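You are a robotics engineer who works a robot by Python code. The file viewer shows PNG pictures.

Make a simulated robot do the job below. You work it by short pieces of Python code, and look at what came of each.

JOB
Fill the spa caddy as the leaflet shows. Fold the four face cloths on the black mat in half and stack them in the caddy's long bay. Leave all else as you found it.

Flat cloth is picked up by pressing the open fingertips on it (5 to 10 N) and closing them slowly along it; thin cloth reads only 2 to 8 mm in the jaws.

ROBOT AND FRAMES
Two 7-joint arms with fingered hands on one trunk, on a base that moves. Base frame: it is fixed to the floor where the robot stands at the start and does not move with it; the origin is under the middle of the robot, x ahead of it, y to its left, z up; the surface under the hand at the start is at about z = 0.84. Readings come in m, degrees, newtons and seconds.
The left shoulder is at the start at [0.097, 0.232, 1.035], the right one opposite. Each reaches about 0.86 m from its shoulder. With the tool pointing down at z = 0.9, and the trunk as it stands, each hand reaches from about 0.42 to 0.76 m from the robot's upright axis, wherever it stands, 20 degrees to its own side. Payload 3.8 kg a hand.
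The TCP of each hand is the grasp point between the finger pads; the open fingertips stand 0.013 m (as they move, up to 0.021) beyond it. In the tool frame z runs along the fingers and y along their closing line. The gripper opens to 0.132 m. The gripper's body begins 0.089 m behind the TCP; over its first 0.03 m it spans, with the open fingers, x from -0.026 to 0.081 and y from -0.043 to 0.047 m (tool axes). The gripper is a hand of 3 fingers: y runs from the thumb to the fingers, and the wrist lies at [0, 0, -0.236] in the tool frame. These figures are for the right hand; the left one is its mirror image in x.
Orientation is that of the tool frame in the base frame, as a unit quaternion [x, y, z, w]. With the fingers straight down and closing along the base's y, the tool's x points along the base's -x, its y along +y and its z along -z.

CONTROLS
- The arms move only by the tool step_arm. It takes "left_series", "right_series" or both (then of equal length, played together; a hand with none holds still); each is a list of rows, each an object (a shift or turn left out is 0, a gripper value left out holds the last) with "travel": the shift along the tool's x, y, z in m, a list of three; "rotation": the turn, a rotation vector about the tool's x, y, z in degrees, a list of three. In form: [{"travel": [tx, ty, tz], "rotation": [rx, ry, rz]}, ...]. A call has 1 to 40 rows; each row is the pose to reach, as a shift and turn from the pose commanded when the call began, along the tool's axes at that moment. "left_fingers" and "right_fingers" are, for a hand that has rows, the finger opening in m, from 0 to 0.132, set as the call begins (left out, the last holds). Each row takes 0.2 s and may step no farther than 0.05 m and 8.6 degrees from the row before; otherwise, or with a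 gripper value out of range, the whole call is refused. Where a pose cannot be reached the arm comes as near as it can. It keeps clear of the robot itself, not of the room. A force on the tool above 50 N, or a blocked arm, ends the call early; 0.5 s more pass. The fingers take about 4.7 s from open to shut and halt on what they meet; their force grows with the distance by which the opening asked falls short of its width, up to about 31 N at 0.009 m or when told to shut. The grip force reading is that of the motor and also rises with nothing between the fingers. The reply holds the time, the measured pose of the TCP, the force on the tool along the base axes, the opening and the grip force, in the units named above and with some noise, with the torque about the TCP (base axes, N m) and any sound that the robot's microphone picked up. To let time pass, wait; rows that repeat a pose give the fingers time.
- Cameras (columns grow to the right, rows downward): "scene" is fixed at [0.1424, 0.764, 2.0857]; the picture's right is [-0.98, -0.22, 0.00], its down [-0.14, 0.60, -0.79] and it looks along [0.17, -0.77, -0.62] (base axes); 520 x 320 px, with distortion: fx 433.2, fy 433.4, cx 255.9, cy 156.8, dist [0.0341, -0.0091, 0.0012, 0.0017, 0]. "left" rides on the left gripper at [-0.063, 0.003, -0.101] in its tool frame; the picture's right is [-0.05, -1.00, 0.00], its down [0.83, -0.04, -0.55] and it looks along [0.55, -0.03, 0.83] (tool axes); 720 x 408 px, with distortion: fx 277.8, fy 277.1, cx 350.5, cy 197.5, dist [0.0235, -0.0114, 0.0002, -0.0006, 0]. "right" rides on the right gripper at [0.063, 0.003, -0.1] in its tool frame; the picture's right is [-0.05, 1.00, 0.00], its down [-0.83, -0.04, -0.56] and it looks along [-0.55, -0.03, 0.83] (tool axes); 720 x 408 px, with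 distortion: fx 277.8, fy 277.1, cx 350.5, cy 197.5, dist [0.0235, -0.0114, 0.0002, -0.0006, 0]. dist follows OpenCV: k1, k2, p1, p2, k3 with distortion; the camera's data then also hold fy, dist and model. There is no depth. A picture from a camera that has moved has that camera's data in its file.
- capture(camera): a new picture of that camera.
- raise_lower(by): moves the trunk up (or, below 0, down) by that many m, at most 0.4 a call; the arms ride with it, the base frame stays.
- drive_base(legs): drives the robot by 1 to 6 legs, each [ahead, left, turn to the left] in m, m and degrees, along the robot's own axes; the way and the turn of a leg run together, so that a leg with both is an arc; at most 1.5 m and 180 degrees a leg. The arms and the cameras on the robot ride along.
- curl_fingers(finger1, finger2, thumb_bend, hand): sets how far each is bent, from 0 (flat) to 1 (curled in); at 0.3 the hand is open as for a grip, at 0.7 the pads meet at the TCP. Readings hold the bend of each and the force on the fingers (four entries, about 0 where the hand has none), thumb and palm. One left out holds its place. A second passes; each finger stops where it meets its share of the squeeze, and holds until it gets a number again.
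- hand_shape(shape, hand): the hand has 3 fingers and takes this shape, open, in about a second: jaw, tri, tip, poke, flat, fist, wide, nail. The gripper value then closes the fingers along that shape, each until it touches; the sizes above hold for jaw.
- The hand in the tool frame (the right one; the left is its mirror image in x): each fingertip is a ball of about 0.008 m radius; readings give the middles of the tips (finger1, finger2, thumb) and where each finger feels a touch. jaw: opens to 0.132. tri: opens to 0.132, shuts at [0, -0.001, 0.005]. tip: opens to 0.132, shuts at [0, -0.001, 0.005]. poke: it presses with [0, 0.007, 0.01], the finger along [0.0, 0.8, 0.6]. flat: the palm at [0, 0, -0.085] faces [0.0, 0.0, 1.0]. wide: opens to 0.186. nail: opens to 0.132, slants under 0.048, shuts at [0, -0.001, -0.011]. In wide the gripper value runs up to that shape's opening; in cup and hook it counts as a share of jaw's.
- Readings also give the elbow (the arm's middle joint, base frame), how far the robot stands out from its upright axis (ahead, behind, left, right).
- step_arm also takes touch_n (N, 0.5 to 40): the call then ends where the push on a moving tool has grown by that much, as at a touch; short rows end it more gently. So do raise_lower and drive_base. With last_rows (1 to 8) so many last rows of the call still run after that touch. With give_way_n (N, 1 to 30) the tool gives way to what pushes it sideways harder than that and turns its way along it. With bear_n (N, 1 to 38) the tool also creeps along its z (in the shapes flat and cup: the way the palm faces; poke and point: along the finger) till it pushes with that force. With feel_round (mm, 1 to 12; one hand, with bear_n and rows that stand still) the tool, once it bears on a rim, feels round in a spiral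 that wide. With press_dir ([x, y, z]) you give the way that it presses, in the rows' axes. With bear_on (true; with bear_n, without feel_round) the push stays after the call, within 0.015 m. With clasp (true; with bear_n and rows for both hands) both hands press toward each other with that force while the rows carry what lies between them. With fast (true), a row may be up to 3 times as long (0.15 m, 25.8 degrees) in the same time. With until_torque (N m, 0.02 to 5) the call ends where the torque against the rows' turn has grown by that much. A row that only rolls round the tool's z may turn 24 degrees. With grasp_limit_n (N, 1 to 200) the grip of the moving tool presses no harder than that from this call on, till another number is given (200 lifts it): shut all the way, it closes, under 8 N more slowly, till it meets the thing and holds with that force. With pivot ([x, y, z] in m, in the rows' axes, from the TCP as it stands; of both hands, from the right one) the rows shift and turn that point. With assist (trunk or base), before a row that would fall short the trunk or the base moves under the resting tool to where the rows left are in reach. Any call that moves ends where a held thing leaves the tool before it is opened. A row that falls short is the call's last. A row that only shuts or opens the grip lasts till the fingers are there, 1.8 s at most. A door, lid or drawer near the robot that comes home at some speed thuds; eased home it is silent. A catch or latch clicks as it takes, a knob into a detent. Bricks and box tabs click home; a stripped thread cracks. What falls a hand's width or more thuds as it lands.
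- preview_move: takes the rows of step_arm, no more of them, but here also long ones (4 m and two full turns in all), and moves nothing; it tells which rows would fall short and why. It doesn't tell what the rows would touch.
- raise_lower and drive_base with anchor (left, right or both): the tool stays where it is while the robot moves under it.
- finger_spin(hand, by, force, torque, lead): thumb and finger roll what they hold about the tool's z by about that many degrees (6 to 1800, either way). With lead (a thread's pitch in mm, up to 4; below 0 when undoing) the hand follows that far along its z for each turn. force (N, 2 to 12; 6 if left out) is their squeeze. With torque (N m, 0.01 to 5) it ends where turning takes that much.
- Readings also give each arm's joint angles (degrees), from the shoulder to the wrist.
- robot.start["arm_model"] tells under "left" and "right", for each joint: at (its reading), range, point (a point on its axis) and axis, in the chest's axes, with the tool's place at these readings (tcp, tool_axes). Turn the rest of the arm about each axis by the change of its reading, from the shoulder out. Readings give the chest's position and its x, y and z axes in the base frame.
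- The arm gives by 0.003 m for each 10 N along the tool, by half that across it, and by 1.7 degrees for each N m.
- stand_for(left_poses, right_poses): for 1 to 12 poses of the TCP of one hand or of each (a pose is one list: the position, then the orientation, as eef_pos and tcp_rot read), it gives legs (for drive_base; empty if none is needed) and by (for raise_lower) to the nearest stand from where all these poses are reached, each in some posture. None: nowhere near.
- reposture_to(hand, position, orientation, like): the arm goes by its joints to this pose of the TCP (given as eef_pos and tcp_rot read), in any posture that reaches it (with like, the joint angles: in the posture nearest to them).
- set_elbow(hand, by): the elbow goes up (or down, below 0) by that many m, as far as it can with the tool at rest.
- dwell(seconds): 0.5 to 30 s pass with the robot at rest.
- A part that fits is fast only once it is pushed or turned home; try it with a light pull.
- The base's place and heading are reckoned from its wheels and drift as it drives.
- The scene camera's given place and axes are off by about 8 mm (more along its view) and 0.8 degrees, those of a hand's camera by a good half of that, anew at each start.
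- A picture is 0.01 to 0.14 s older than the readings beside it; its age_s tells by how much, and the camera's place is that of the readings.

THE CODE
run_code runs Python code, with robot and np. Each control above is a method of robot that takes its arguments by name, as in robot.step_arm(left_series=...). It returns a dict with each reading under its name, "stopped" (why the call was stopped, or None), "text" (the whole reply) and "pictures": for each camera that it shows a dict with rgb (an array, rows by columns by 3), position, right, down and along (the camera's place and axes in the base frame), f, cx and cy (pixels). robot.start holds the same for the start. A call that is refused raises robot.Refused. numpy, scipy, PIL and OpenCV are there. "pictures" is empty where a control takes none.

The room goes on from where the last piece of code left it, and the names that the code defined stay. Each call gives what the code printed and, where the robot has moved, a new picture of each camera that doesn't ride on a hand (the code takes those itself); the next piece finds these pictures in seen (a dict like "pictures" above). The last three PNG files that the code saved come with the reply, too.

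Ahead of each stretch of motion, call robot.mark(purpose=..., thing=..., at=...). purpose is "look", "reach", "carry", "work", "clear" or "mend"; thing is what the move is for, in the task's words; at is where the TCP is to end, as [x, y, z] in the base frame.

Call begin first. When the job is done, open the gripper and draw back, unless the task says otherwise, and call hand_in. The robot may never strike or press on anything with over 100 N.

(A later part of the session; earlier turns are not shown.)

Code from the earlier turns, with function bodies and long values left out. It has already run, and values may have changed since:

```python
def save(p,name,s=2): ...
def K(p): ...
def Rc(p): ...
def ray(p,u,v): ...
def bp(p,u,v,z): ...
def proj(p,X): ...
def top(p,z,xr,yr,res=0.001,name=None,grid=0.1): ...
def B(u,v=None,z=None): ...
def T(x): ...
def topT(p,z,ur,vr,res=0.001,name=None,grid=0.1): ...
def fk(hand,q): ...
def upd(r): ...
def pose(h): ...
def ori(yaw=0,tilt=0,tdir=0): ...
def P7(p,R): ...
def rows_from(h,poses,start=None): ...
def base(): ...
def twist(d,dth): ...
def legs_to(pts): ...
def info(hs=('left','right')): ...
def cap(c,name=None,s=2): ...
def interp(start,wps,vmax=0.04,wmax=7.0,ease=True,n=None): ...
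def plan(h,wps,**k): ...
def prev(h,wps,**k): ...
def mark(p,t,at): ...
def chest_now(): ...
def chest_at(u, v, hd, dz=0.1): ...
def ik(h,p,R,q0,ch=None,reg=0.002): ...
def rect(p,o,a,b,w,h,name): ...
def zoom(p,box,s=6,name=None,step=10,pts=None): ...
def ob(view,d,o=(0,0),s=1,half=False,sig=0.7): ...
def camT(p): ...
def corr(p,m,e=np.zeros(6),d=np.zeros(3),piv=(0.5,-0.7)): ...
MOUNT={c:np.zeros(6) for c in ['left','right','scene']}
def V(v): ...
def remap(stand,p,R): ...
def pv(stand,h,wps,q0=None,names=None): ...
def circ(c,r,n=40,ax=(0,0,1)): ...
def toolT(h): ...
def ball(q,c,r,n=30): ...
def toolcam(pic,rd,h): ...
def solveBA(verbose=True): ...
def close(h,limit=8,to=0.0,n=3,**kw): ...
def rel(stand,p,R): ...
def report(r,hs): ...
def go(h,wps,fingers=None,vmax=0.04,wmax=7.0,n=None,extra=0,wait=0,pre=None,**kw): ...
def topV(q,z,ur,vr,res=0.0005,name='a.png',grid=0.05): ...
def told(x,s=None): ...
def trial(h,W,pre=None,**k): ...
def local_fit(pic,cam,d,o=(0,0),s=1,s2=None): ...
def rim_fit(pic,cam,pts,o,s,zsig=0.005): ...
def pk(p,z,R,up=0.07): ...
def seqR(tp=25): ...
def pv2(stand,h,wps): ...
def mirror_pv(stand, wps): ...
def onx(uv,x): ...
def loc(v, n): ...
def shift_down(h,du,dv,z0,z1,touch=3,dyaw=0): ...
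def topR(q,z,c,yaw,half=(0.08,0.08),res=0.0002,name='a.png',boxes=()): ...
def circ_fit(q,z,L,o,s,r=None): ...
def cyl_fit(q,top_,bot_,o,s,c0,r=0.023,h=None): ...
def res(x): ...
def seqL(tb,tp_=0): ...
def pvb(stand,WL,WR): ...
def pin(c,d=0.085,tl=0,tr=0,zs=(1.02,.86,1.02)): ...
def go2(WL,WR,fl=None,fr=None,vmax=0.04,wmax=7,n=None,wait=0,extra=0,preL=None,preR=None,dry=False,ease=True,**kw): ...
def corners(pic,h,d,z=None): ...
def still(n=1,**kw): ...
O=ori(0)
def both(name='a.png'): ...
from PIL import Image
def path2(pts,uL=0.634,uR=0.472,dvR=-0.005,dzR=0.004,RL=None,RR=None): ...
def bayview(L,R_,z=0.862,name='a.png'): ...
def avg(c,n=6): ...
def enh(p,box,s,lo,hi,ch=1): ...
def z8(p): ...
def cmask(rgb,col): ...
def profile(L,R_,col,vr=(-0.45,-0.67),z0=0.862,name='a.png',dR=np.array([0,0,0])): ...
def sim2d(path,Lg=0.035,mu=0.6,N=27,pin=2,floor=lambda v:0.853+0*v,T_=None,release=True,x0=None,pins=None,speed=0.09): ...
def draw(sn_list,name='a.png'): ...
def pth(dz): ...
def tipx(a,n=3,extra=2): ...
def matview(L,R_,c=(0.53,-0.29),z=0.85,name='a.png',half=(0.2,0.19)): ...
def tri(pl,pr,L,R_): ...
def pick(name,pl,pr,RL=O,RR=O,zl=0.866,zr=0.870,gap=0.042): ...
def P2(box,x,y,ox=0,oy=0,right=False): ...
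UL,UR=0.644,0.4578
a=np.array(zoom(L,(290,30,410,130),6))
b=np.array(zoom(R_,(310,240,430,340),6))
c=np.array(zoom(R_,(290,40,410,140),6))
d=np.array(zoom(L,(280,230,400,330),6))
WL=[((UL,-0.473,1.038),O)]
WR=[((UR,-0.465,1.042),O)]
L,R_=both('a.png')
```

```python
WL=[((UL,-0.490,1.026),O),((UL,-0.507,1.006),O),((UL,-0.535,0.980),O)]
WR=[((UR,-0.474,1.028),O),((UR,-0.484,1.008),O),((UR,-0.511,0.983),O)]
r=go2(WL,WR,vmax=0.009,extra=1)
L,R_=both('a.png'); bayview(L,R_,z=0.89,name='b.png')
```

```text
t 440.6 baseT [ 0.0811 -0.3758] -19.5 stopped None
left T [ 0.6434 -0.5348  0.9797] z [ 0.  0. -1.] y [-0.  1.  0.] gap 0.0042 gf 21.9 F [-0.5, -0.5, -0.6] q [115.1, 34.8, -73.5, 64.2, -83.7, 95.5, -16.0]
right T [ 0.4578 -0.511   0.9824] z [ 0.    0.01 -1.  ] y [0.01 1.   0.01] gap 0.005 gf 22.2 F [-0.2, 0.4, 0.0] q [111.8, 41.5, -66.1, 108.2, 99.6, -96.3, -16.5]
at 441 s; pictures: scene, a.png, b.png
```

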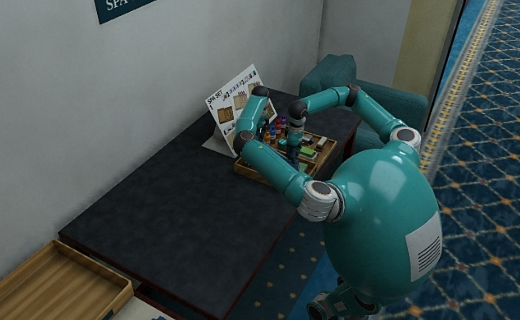

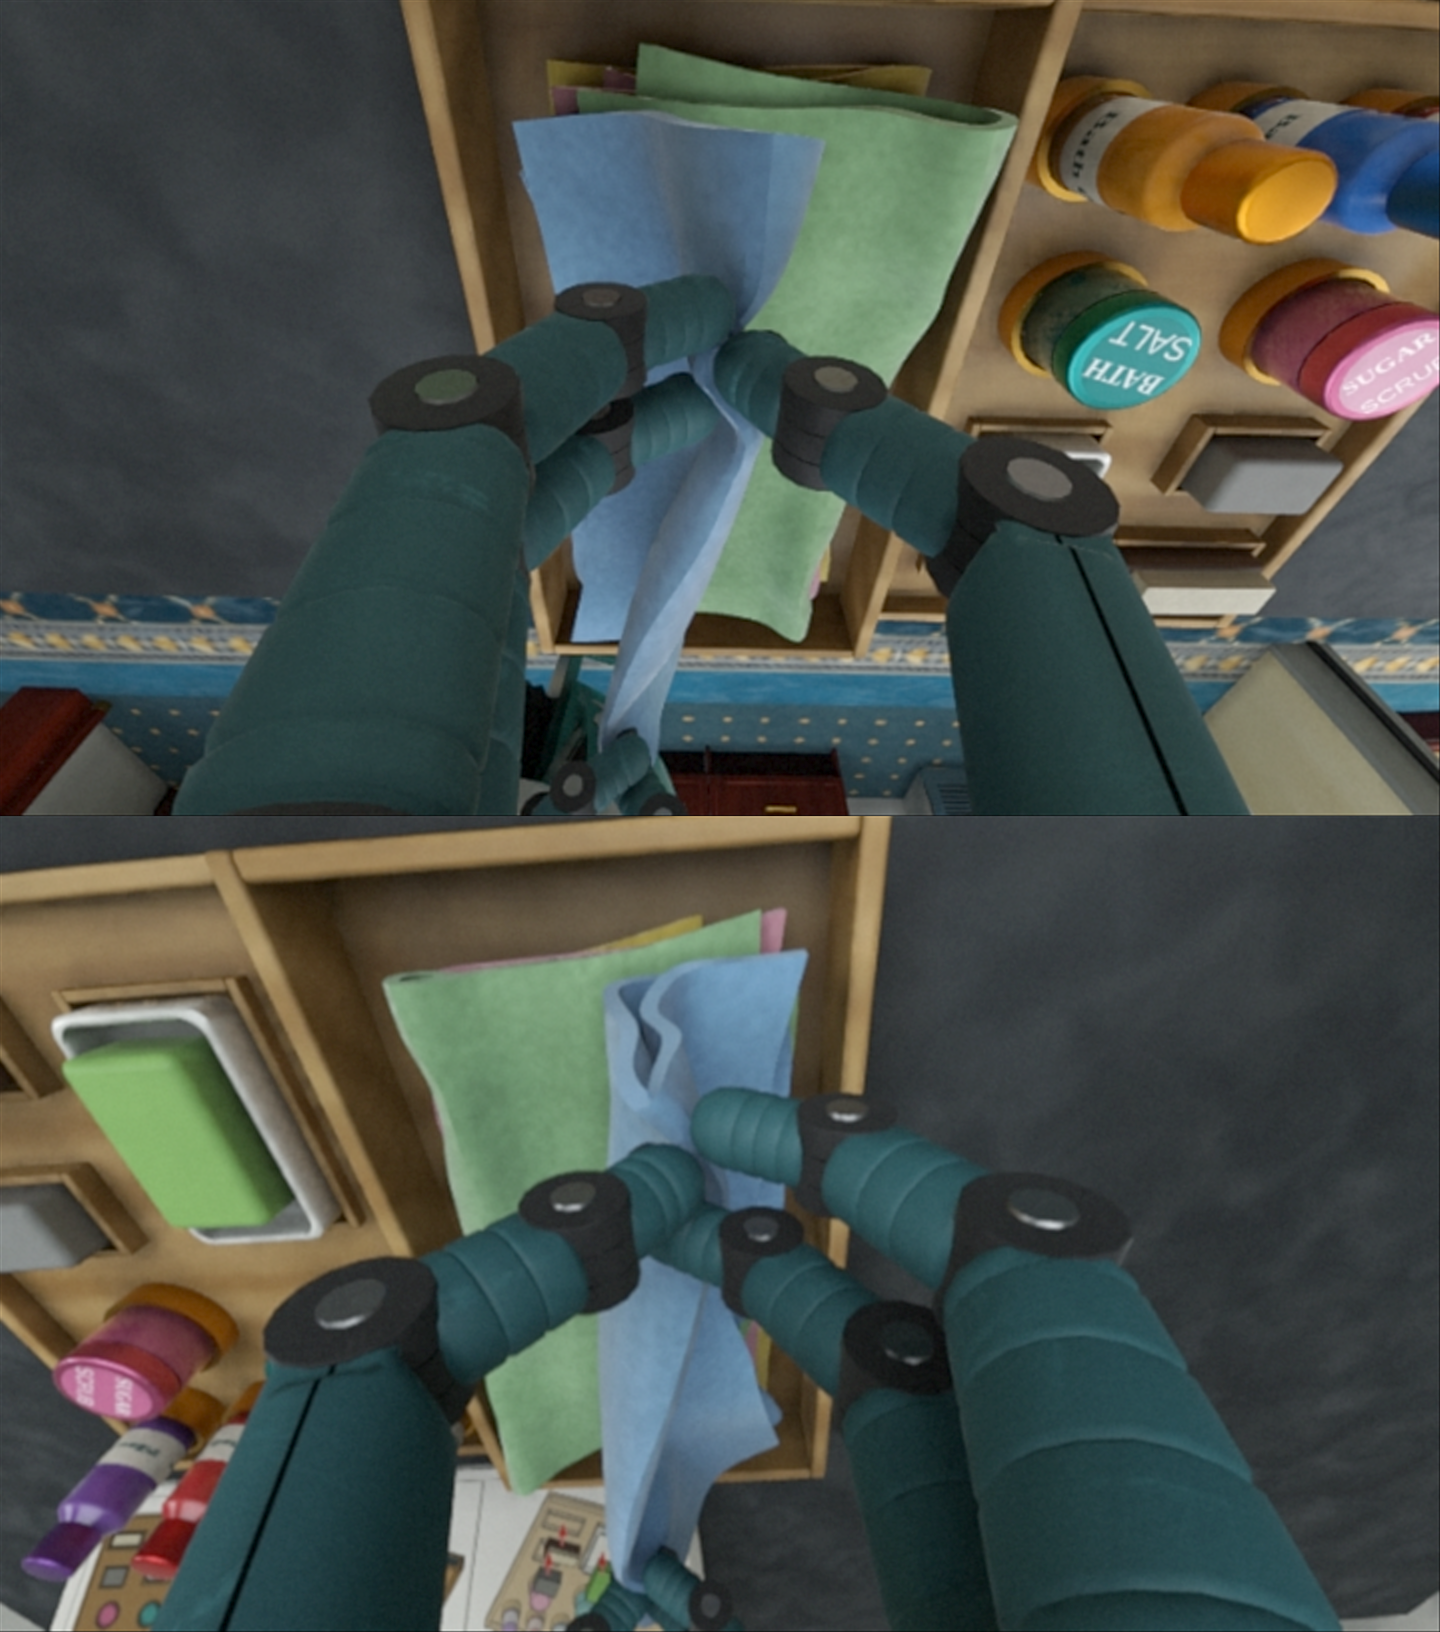

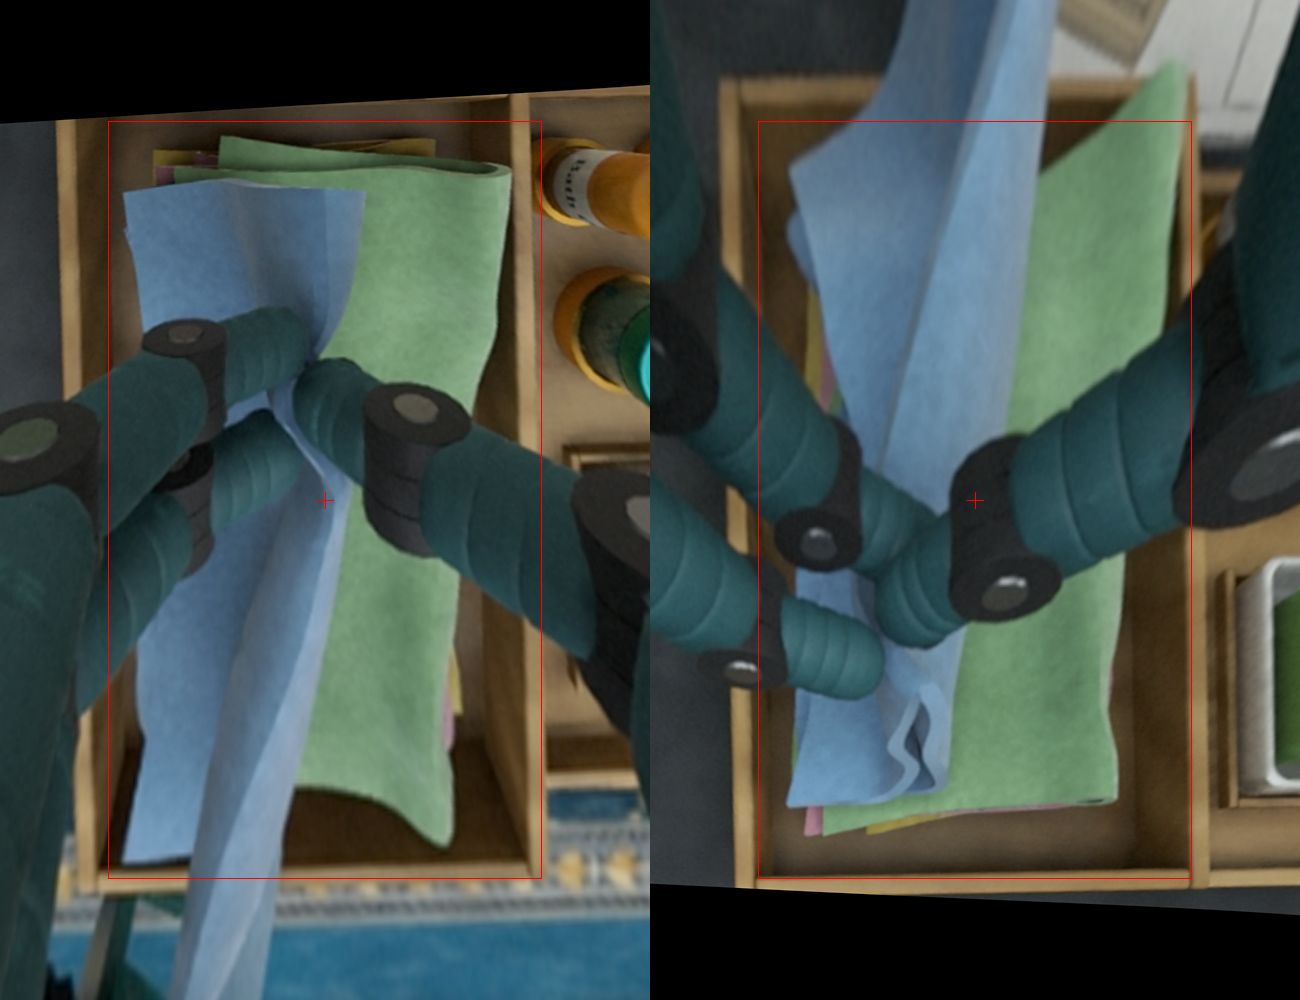

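```python
WL=[((UL,-0.560,0.957),O),((UL-0.001,-0.581,0.935),O)]
WR=[((UR,-0.539,0.959),O),((UR-0.001,-0.564,0.936),O)]
r=go2(WL,WR,vmax=0.010,extra=1)
L,R_=both('a.png'); bayview(L,R_,z=0.895,name='b.png')
```

```text
t 442.8 baseT [ 0.0811 -0.3758] -19.5 stopped None
left T [ 0.6425 -0.5811  0.9353] z [ 0.  0. -1.] y [0.01 1.   0.  ] gap 0.0042 gf 21.6 F [-0.8, -0.4, -0.5] q [113.8, 24.6, -75.4, 52.2, -86.1, 91.8, -19.3]
right T [ 0.4565 -0.5643  0.9367] z [-0. -0. -1.] y [-0.  1. -0.] gap 0.005 gf 21.9 F [-0.2, 0.5, 0.1] q [104.9, 48.4, -67.9, 112.3, 94.6, -93.9, -22.1]
at 443 s; pictures: scene, a.png, b.png
```

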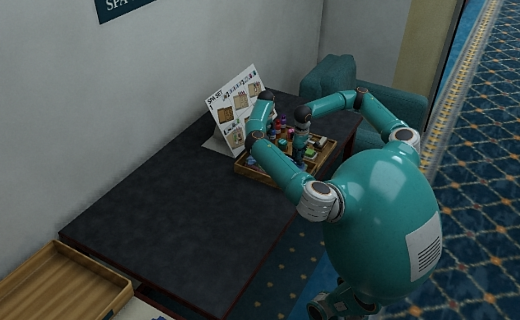

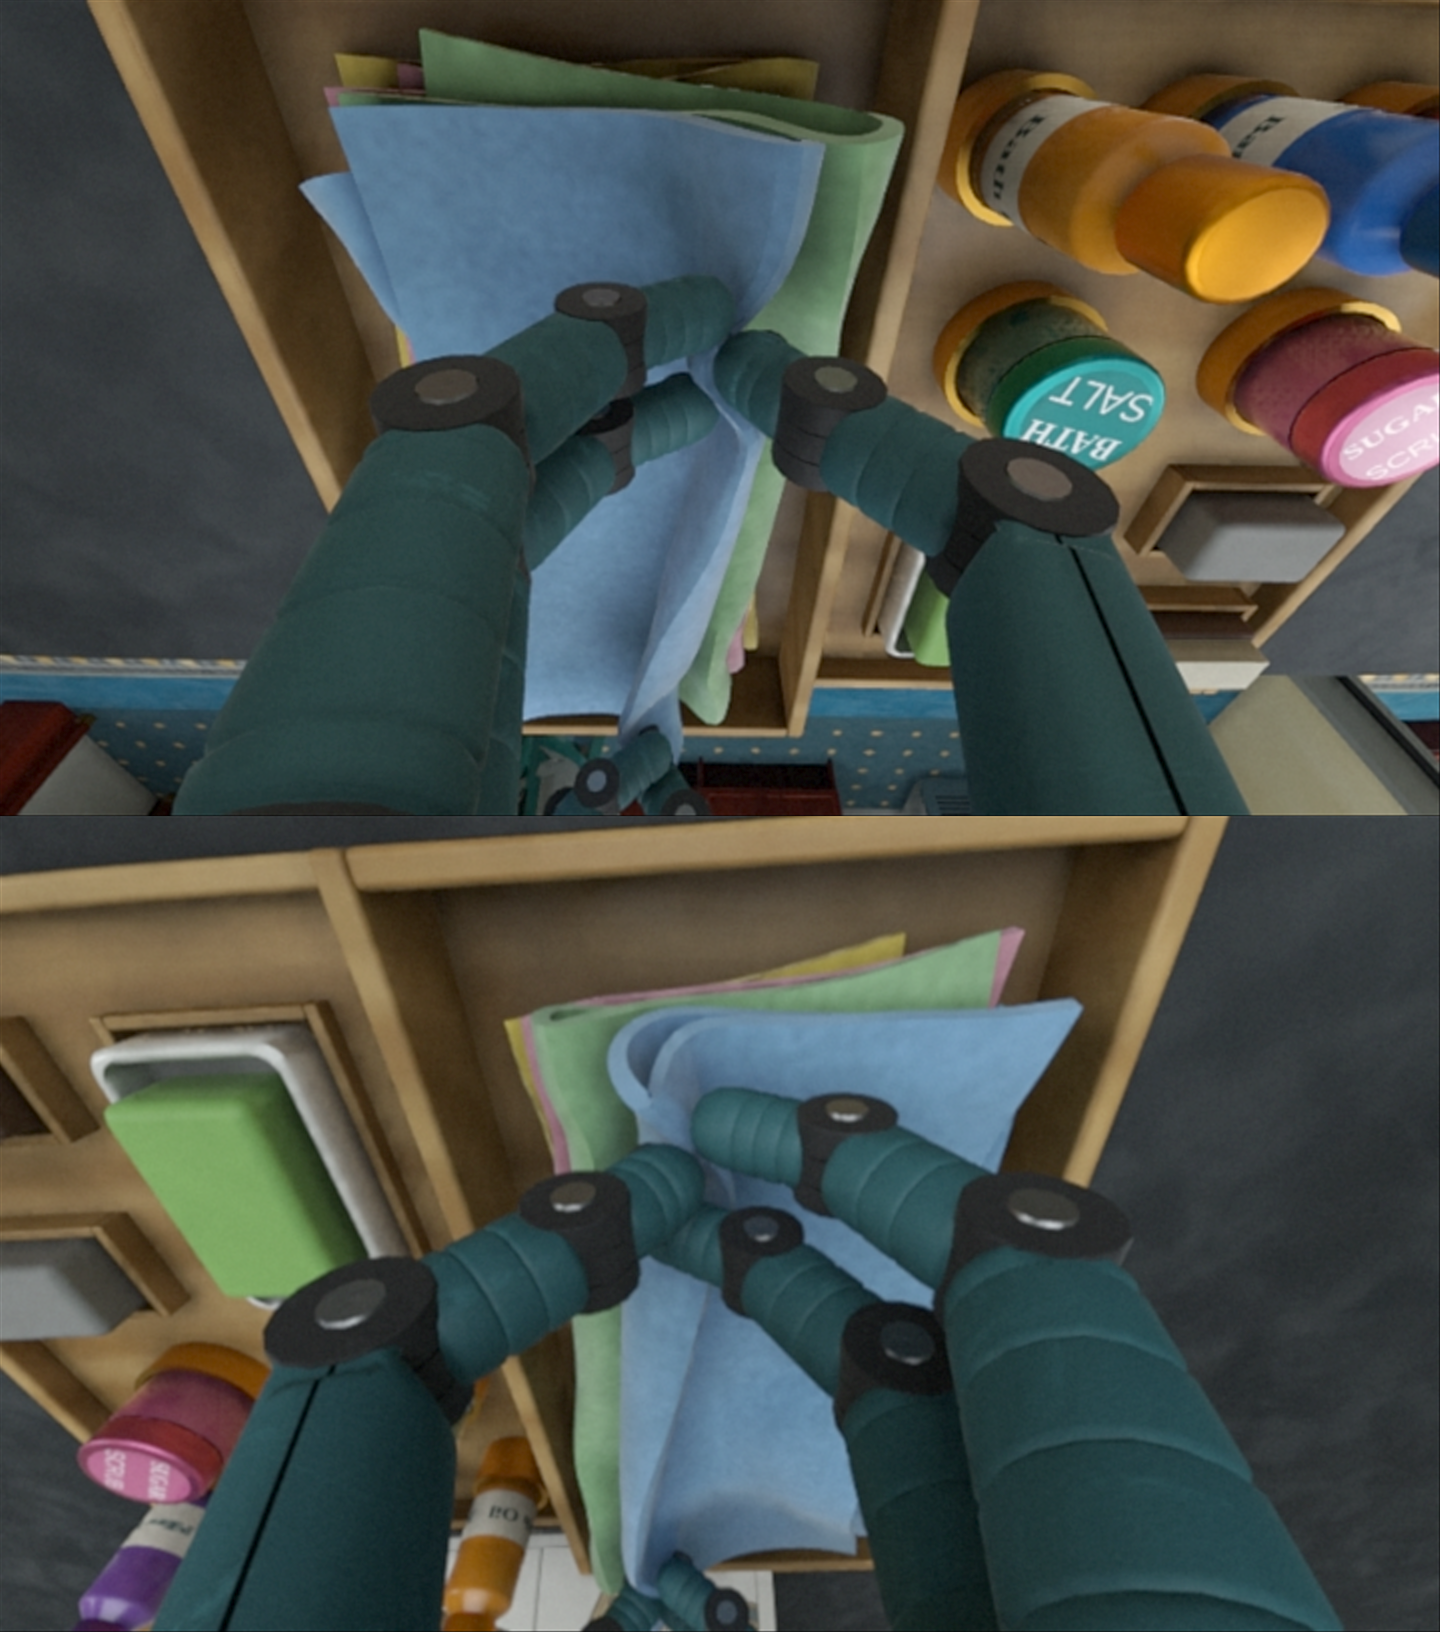

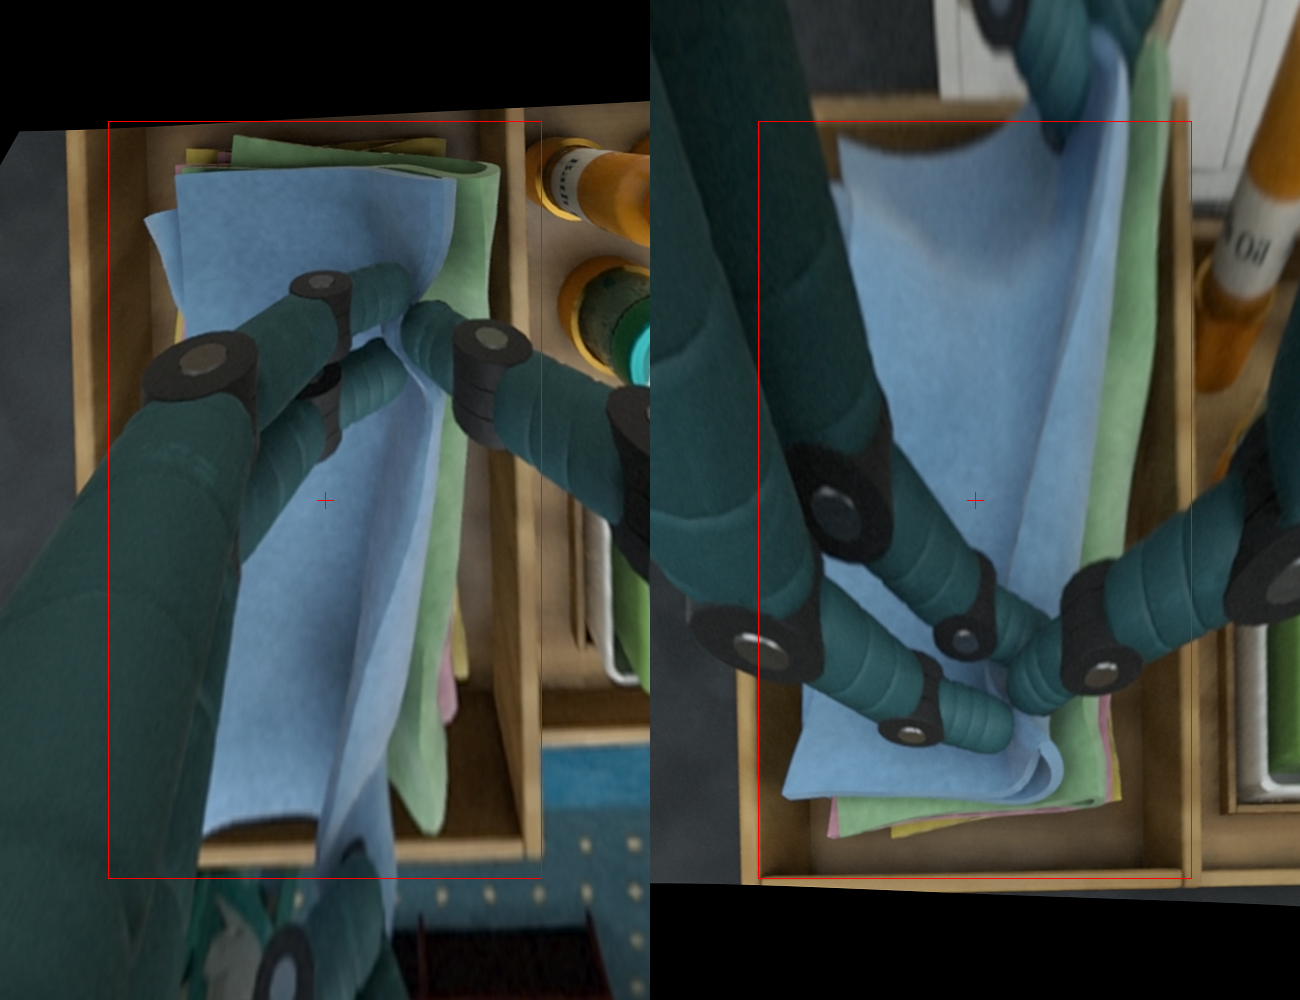

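```python
La=avg('left',5); Ra=avg('right',5); Sa=avg('scene',8)
zoom(z8(Ra),(280,40,600,220),4,name='a.png'); zoom(z8(La),(240,280,420,400),7,name='b.png'); zoom(z8(Sa),(225,125,335,200),11,name='c.png')
```

```text
at 443 s; pictures: a.png, b.png, c.png
```

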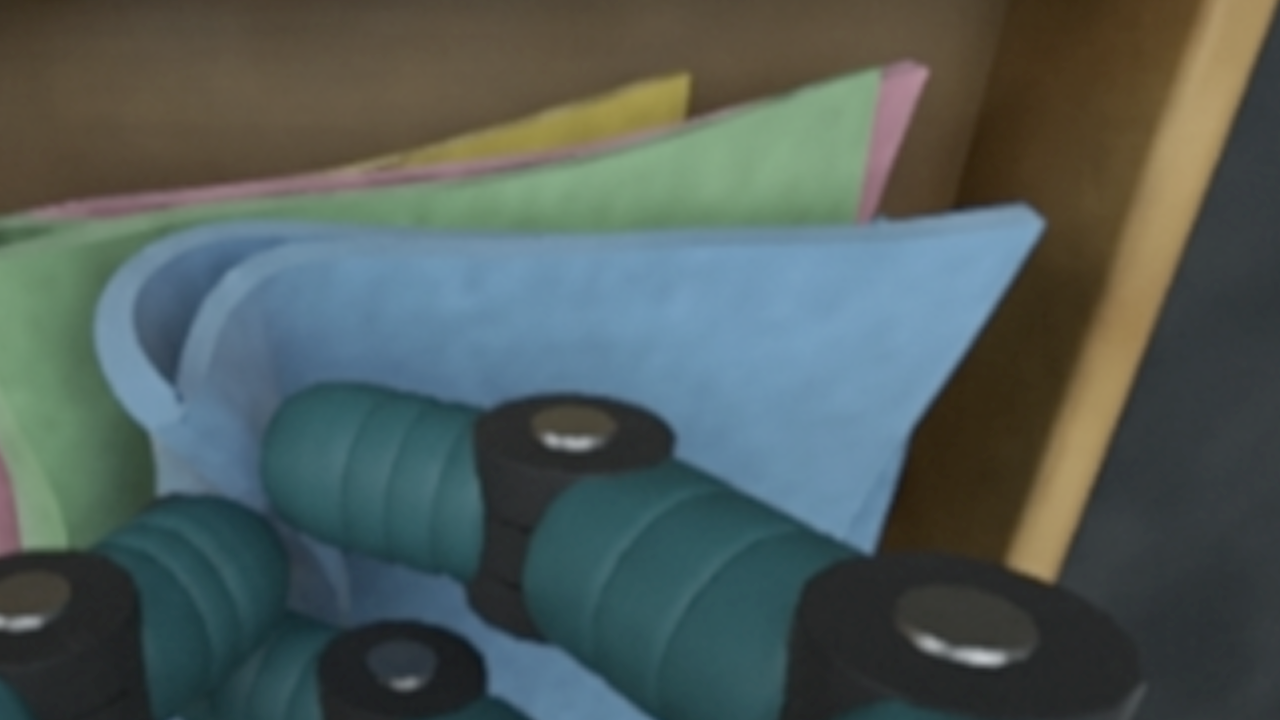

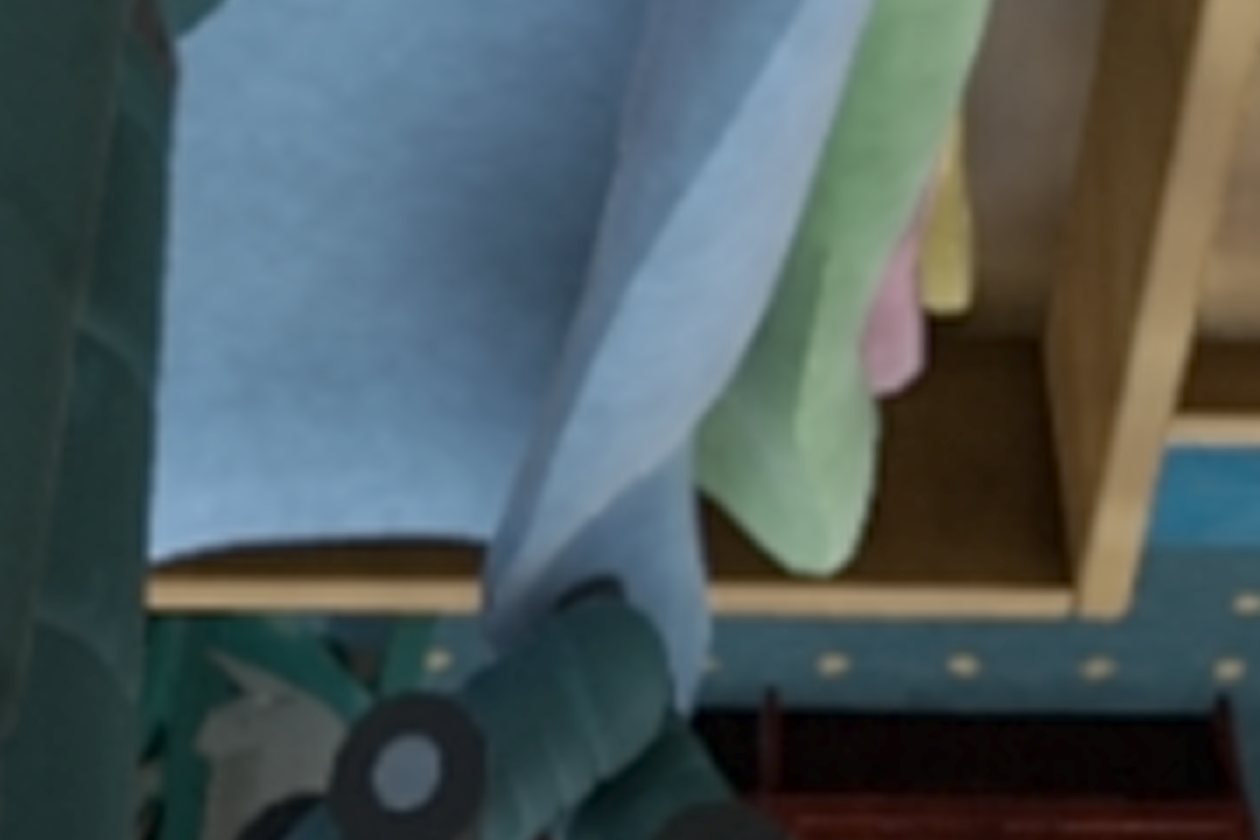

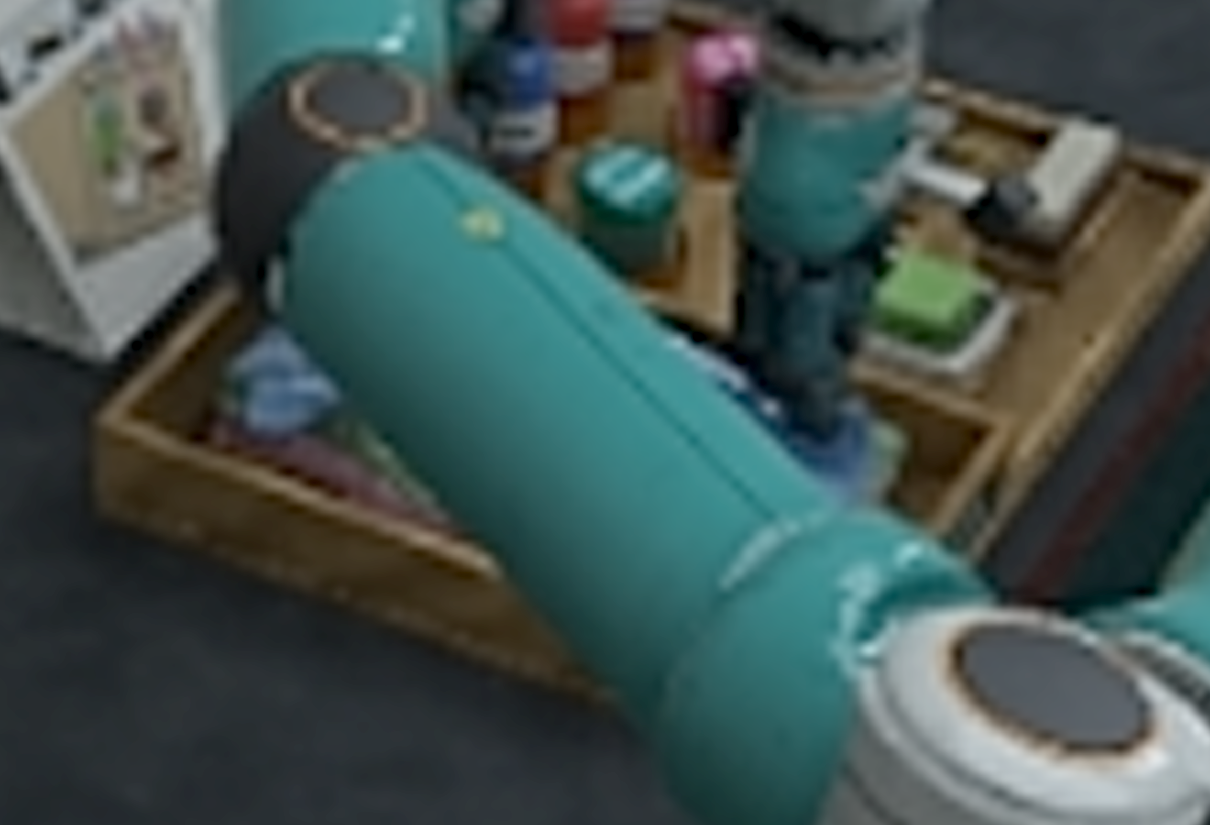

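```python
out=profile(La,Ra,'blue',name='c.png',z0=0.895)
qL=corr(La,MOUNT['left']); qR=corr(Ra,MOUNT['right'])
for z in (0.88,0.89,0.90,0.91):
    print(z,'top corner',bp(qR,280+1043/4,40+222/4,z).round(4),'bump',bp(qR,280+880/4,40+218/4,z).round(4),'L edge',bp(qL,240+152/7,280+562/7,z).round(4),bp(qL,240+400/7,280+535/7,z).round(4))
```

```text
0.88 top corner [ 0.4405 -0.4633  0.88  ] bump [ 0.4391 -0.4847  0.88  ] L edge [ 0.3893 -0.4951  0.88  ] [ 0.3985 -0.5331  0.88  ]
0.89 top corner [ 0.4378 -0.4698  0.89  ] bump [ 0.4364 -0.4897  0.89  ] L edge [ 0.4093 -0.5001  0.89  ] [ 0.418  -0.5357  0.89  ]
0.9 top corner [ 0.435  -0.4762  0.9   ] bump [ 0.4338 -0.4948  0.9   ] L edge [ 0.4294 -0.5052  0.9   ] [ 0.4375 -0.5383  0.9   ]
0.91 top corner [ 0.4323 -0.4827  0.91  ] bump [ 0.4312 -0.4998  0.91  ] L edge [ 0.4495 -0.5102  0.91  ] [ 0.457  -0.5409  0.91  ]
at 443 s; pictures: c.png
```

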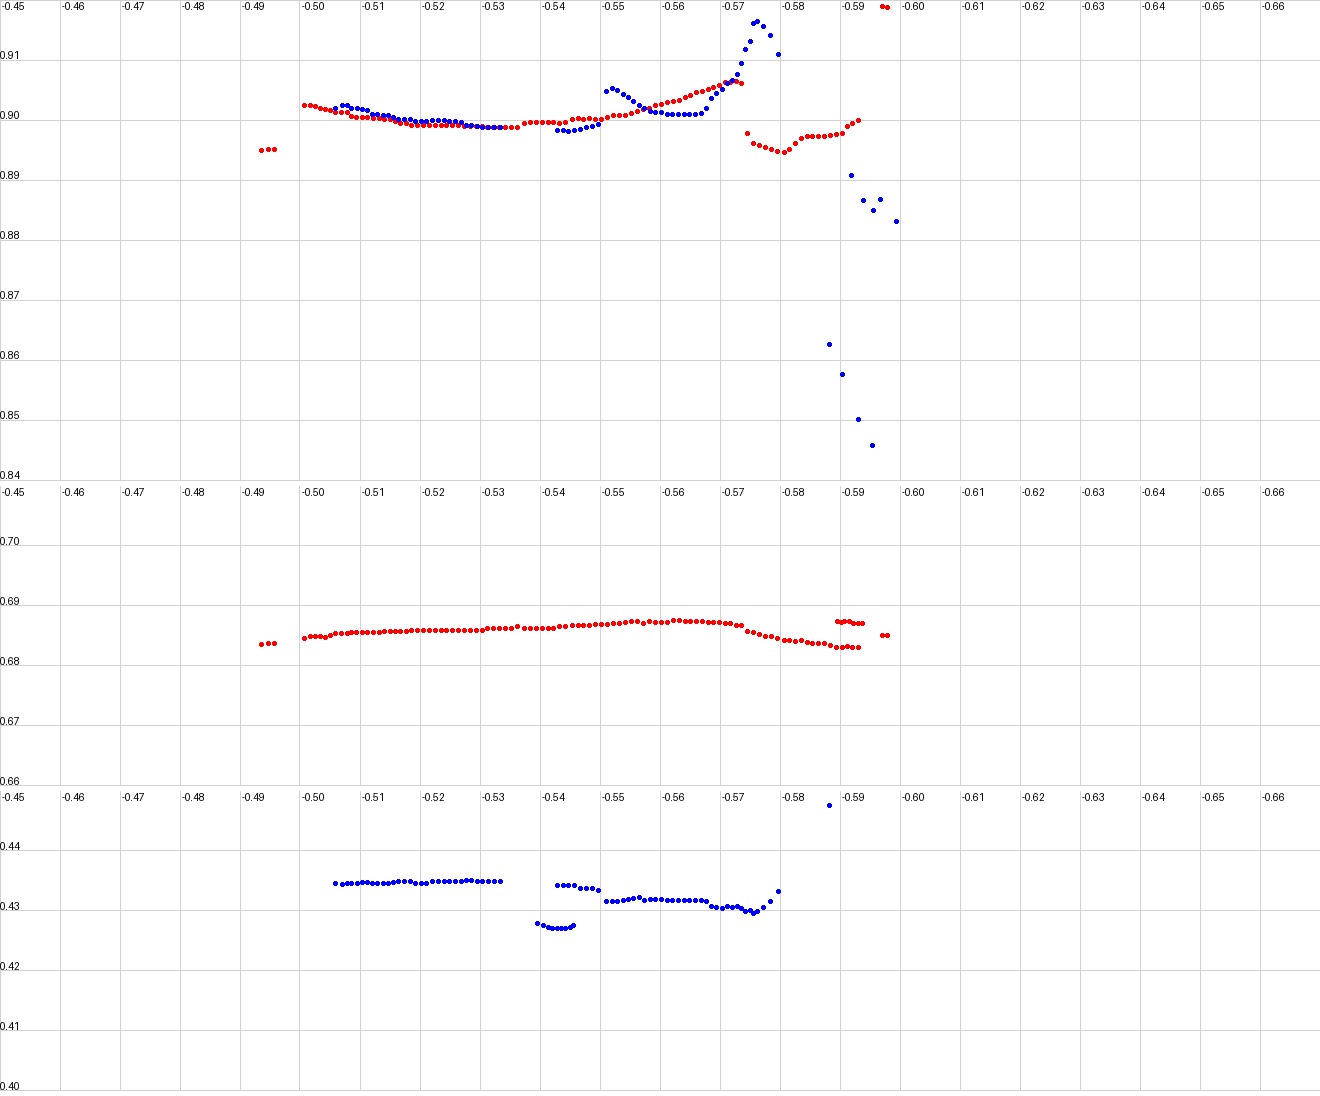

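```python
r=go2([((UL-0.001,-0.585,0.929),O)],[((UR-0.001,-0.575,0.929),O)],vmax=0.008)
mark('clear','blue face cloth',(0.64,-0.53,1.02))
WL=[((UL-0.002,-0.572,0.98),O),((UL-0.004,-0.53,1.02),O)]; WR=[((UR,-0.566,0.982),O),((UR+0.002,-0.53,1.024),O)]
r=go2(WL,WR,fl=0.022,fr=0.022,wait=3,preL=[((UL-0.001,-0.583,0.95),O)],preR=[((UR-0.001,-0.575,0.951),O)],vmax=0.025)
La=avg('left'); Ra=avg('right'); L,R_=both('b.png'); bayview(L,R_,z=0.898); out=profile(La,Ra,'blue',name='c.png',z0=0.898)
```

```text
t 444.1 baseT [ 0.0811 -0.3758] -19.5 stopped None
left T [ 0.6432 -0.5849  0.9291] z [ 0.  0. -1.] y [-0.  1.  0.] gap 0.0042 gf 21.8 F [-0.8, -0.2, -0.7] q [113.5, 23.5, -75.7, 50.6, -86.3, 91.3, -19.4]
right T [ 0.4571 -0.5742  0.9289] z [ 0.  0. -1.] y [-0.  1.  0.] gap 0.005 gf 21.8 F [-0.3, 0.4, 0.3] q [103.5, 50.1, -68.0, 113.2, 93.4, -92.9, -23.3]
t 447.5 baseT [ 0.0811 -0.3758] -19.5 stopped None
left T [ 0.6401 -0.53    1.0197] z [-0.01 -0.   -1.  ] y [-0.  1. -0.] gap 0.0231 gf 0.0 F [0.0, -0.4, -0.7] q [118.3, 35.9, -71.7, 63.5, -81.6, 99.2, -16.4]
right T [ 0.46   -0.5301  1.0238] z [-0.  0. -1.] y [-0.  1.  0.] gap 0.0229 gf 0.1 F [-0.4, 0.6, 0.0] q [115.2, 44.5, -63.6, 106.2, 104.2, -99.9, -19.9]
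at 448 s; pictures: scene, b.png, a.png, c.png
```

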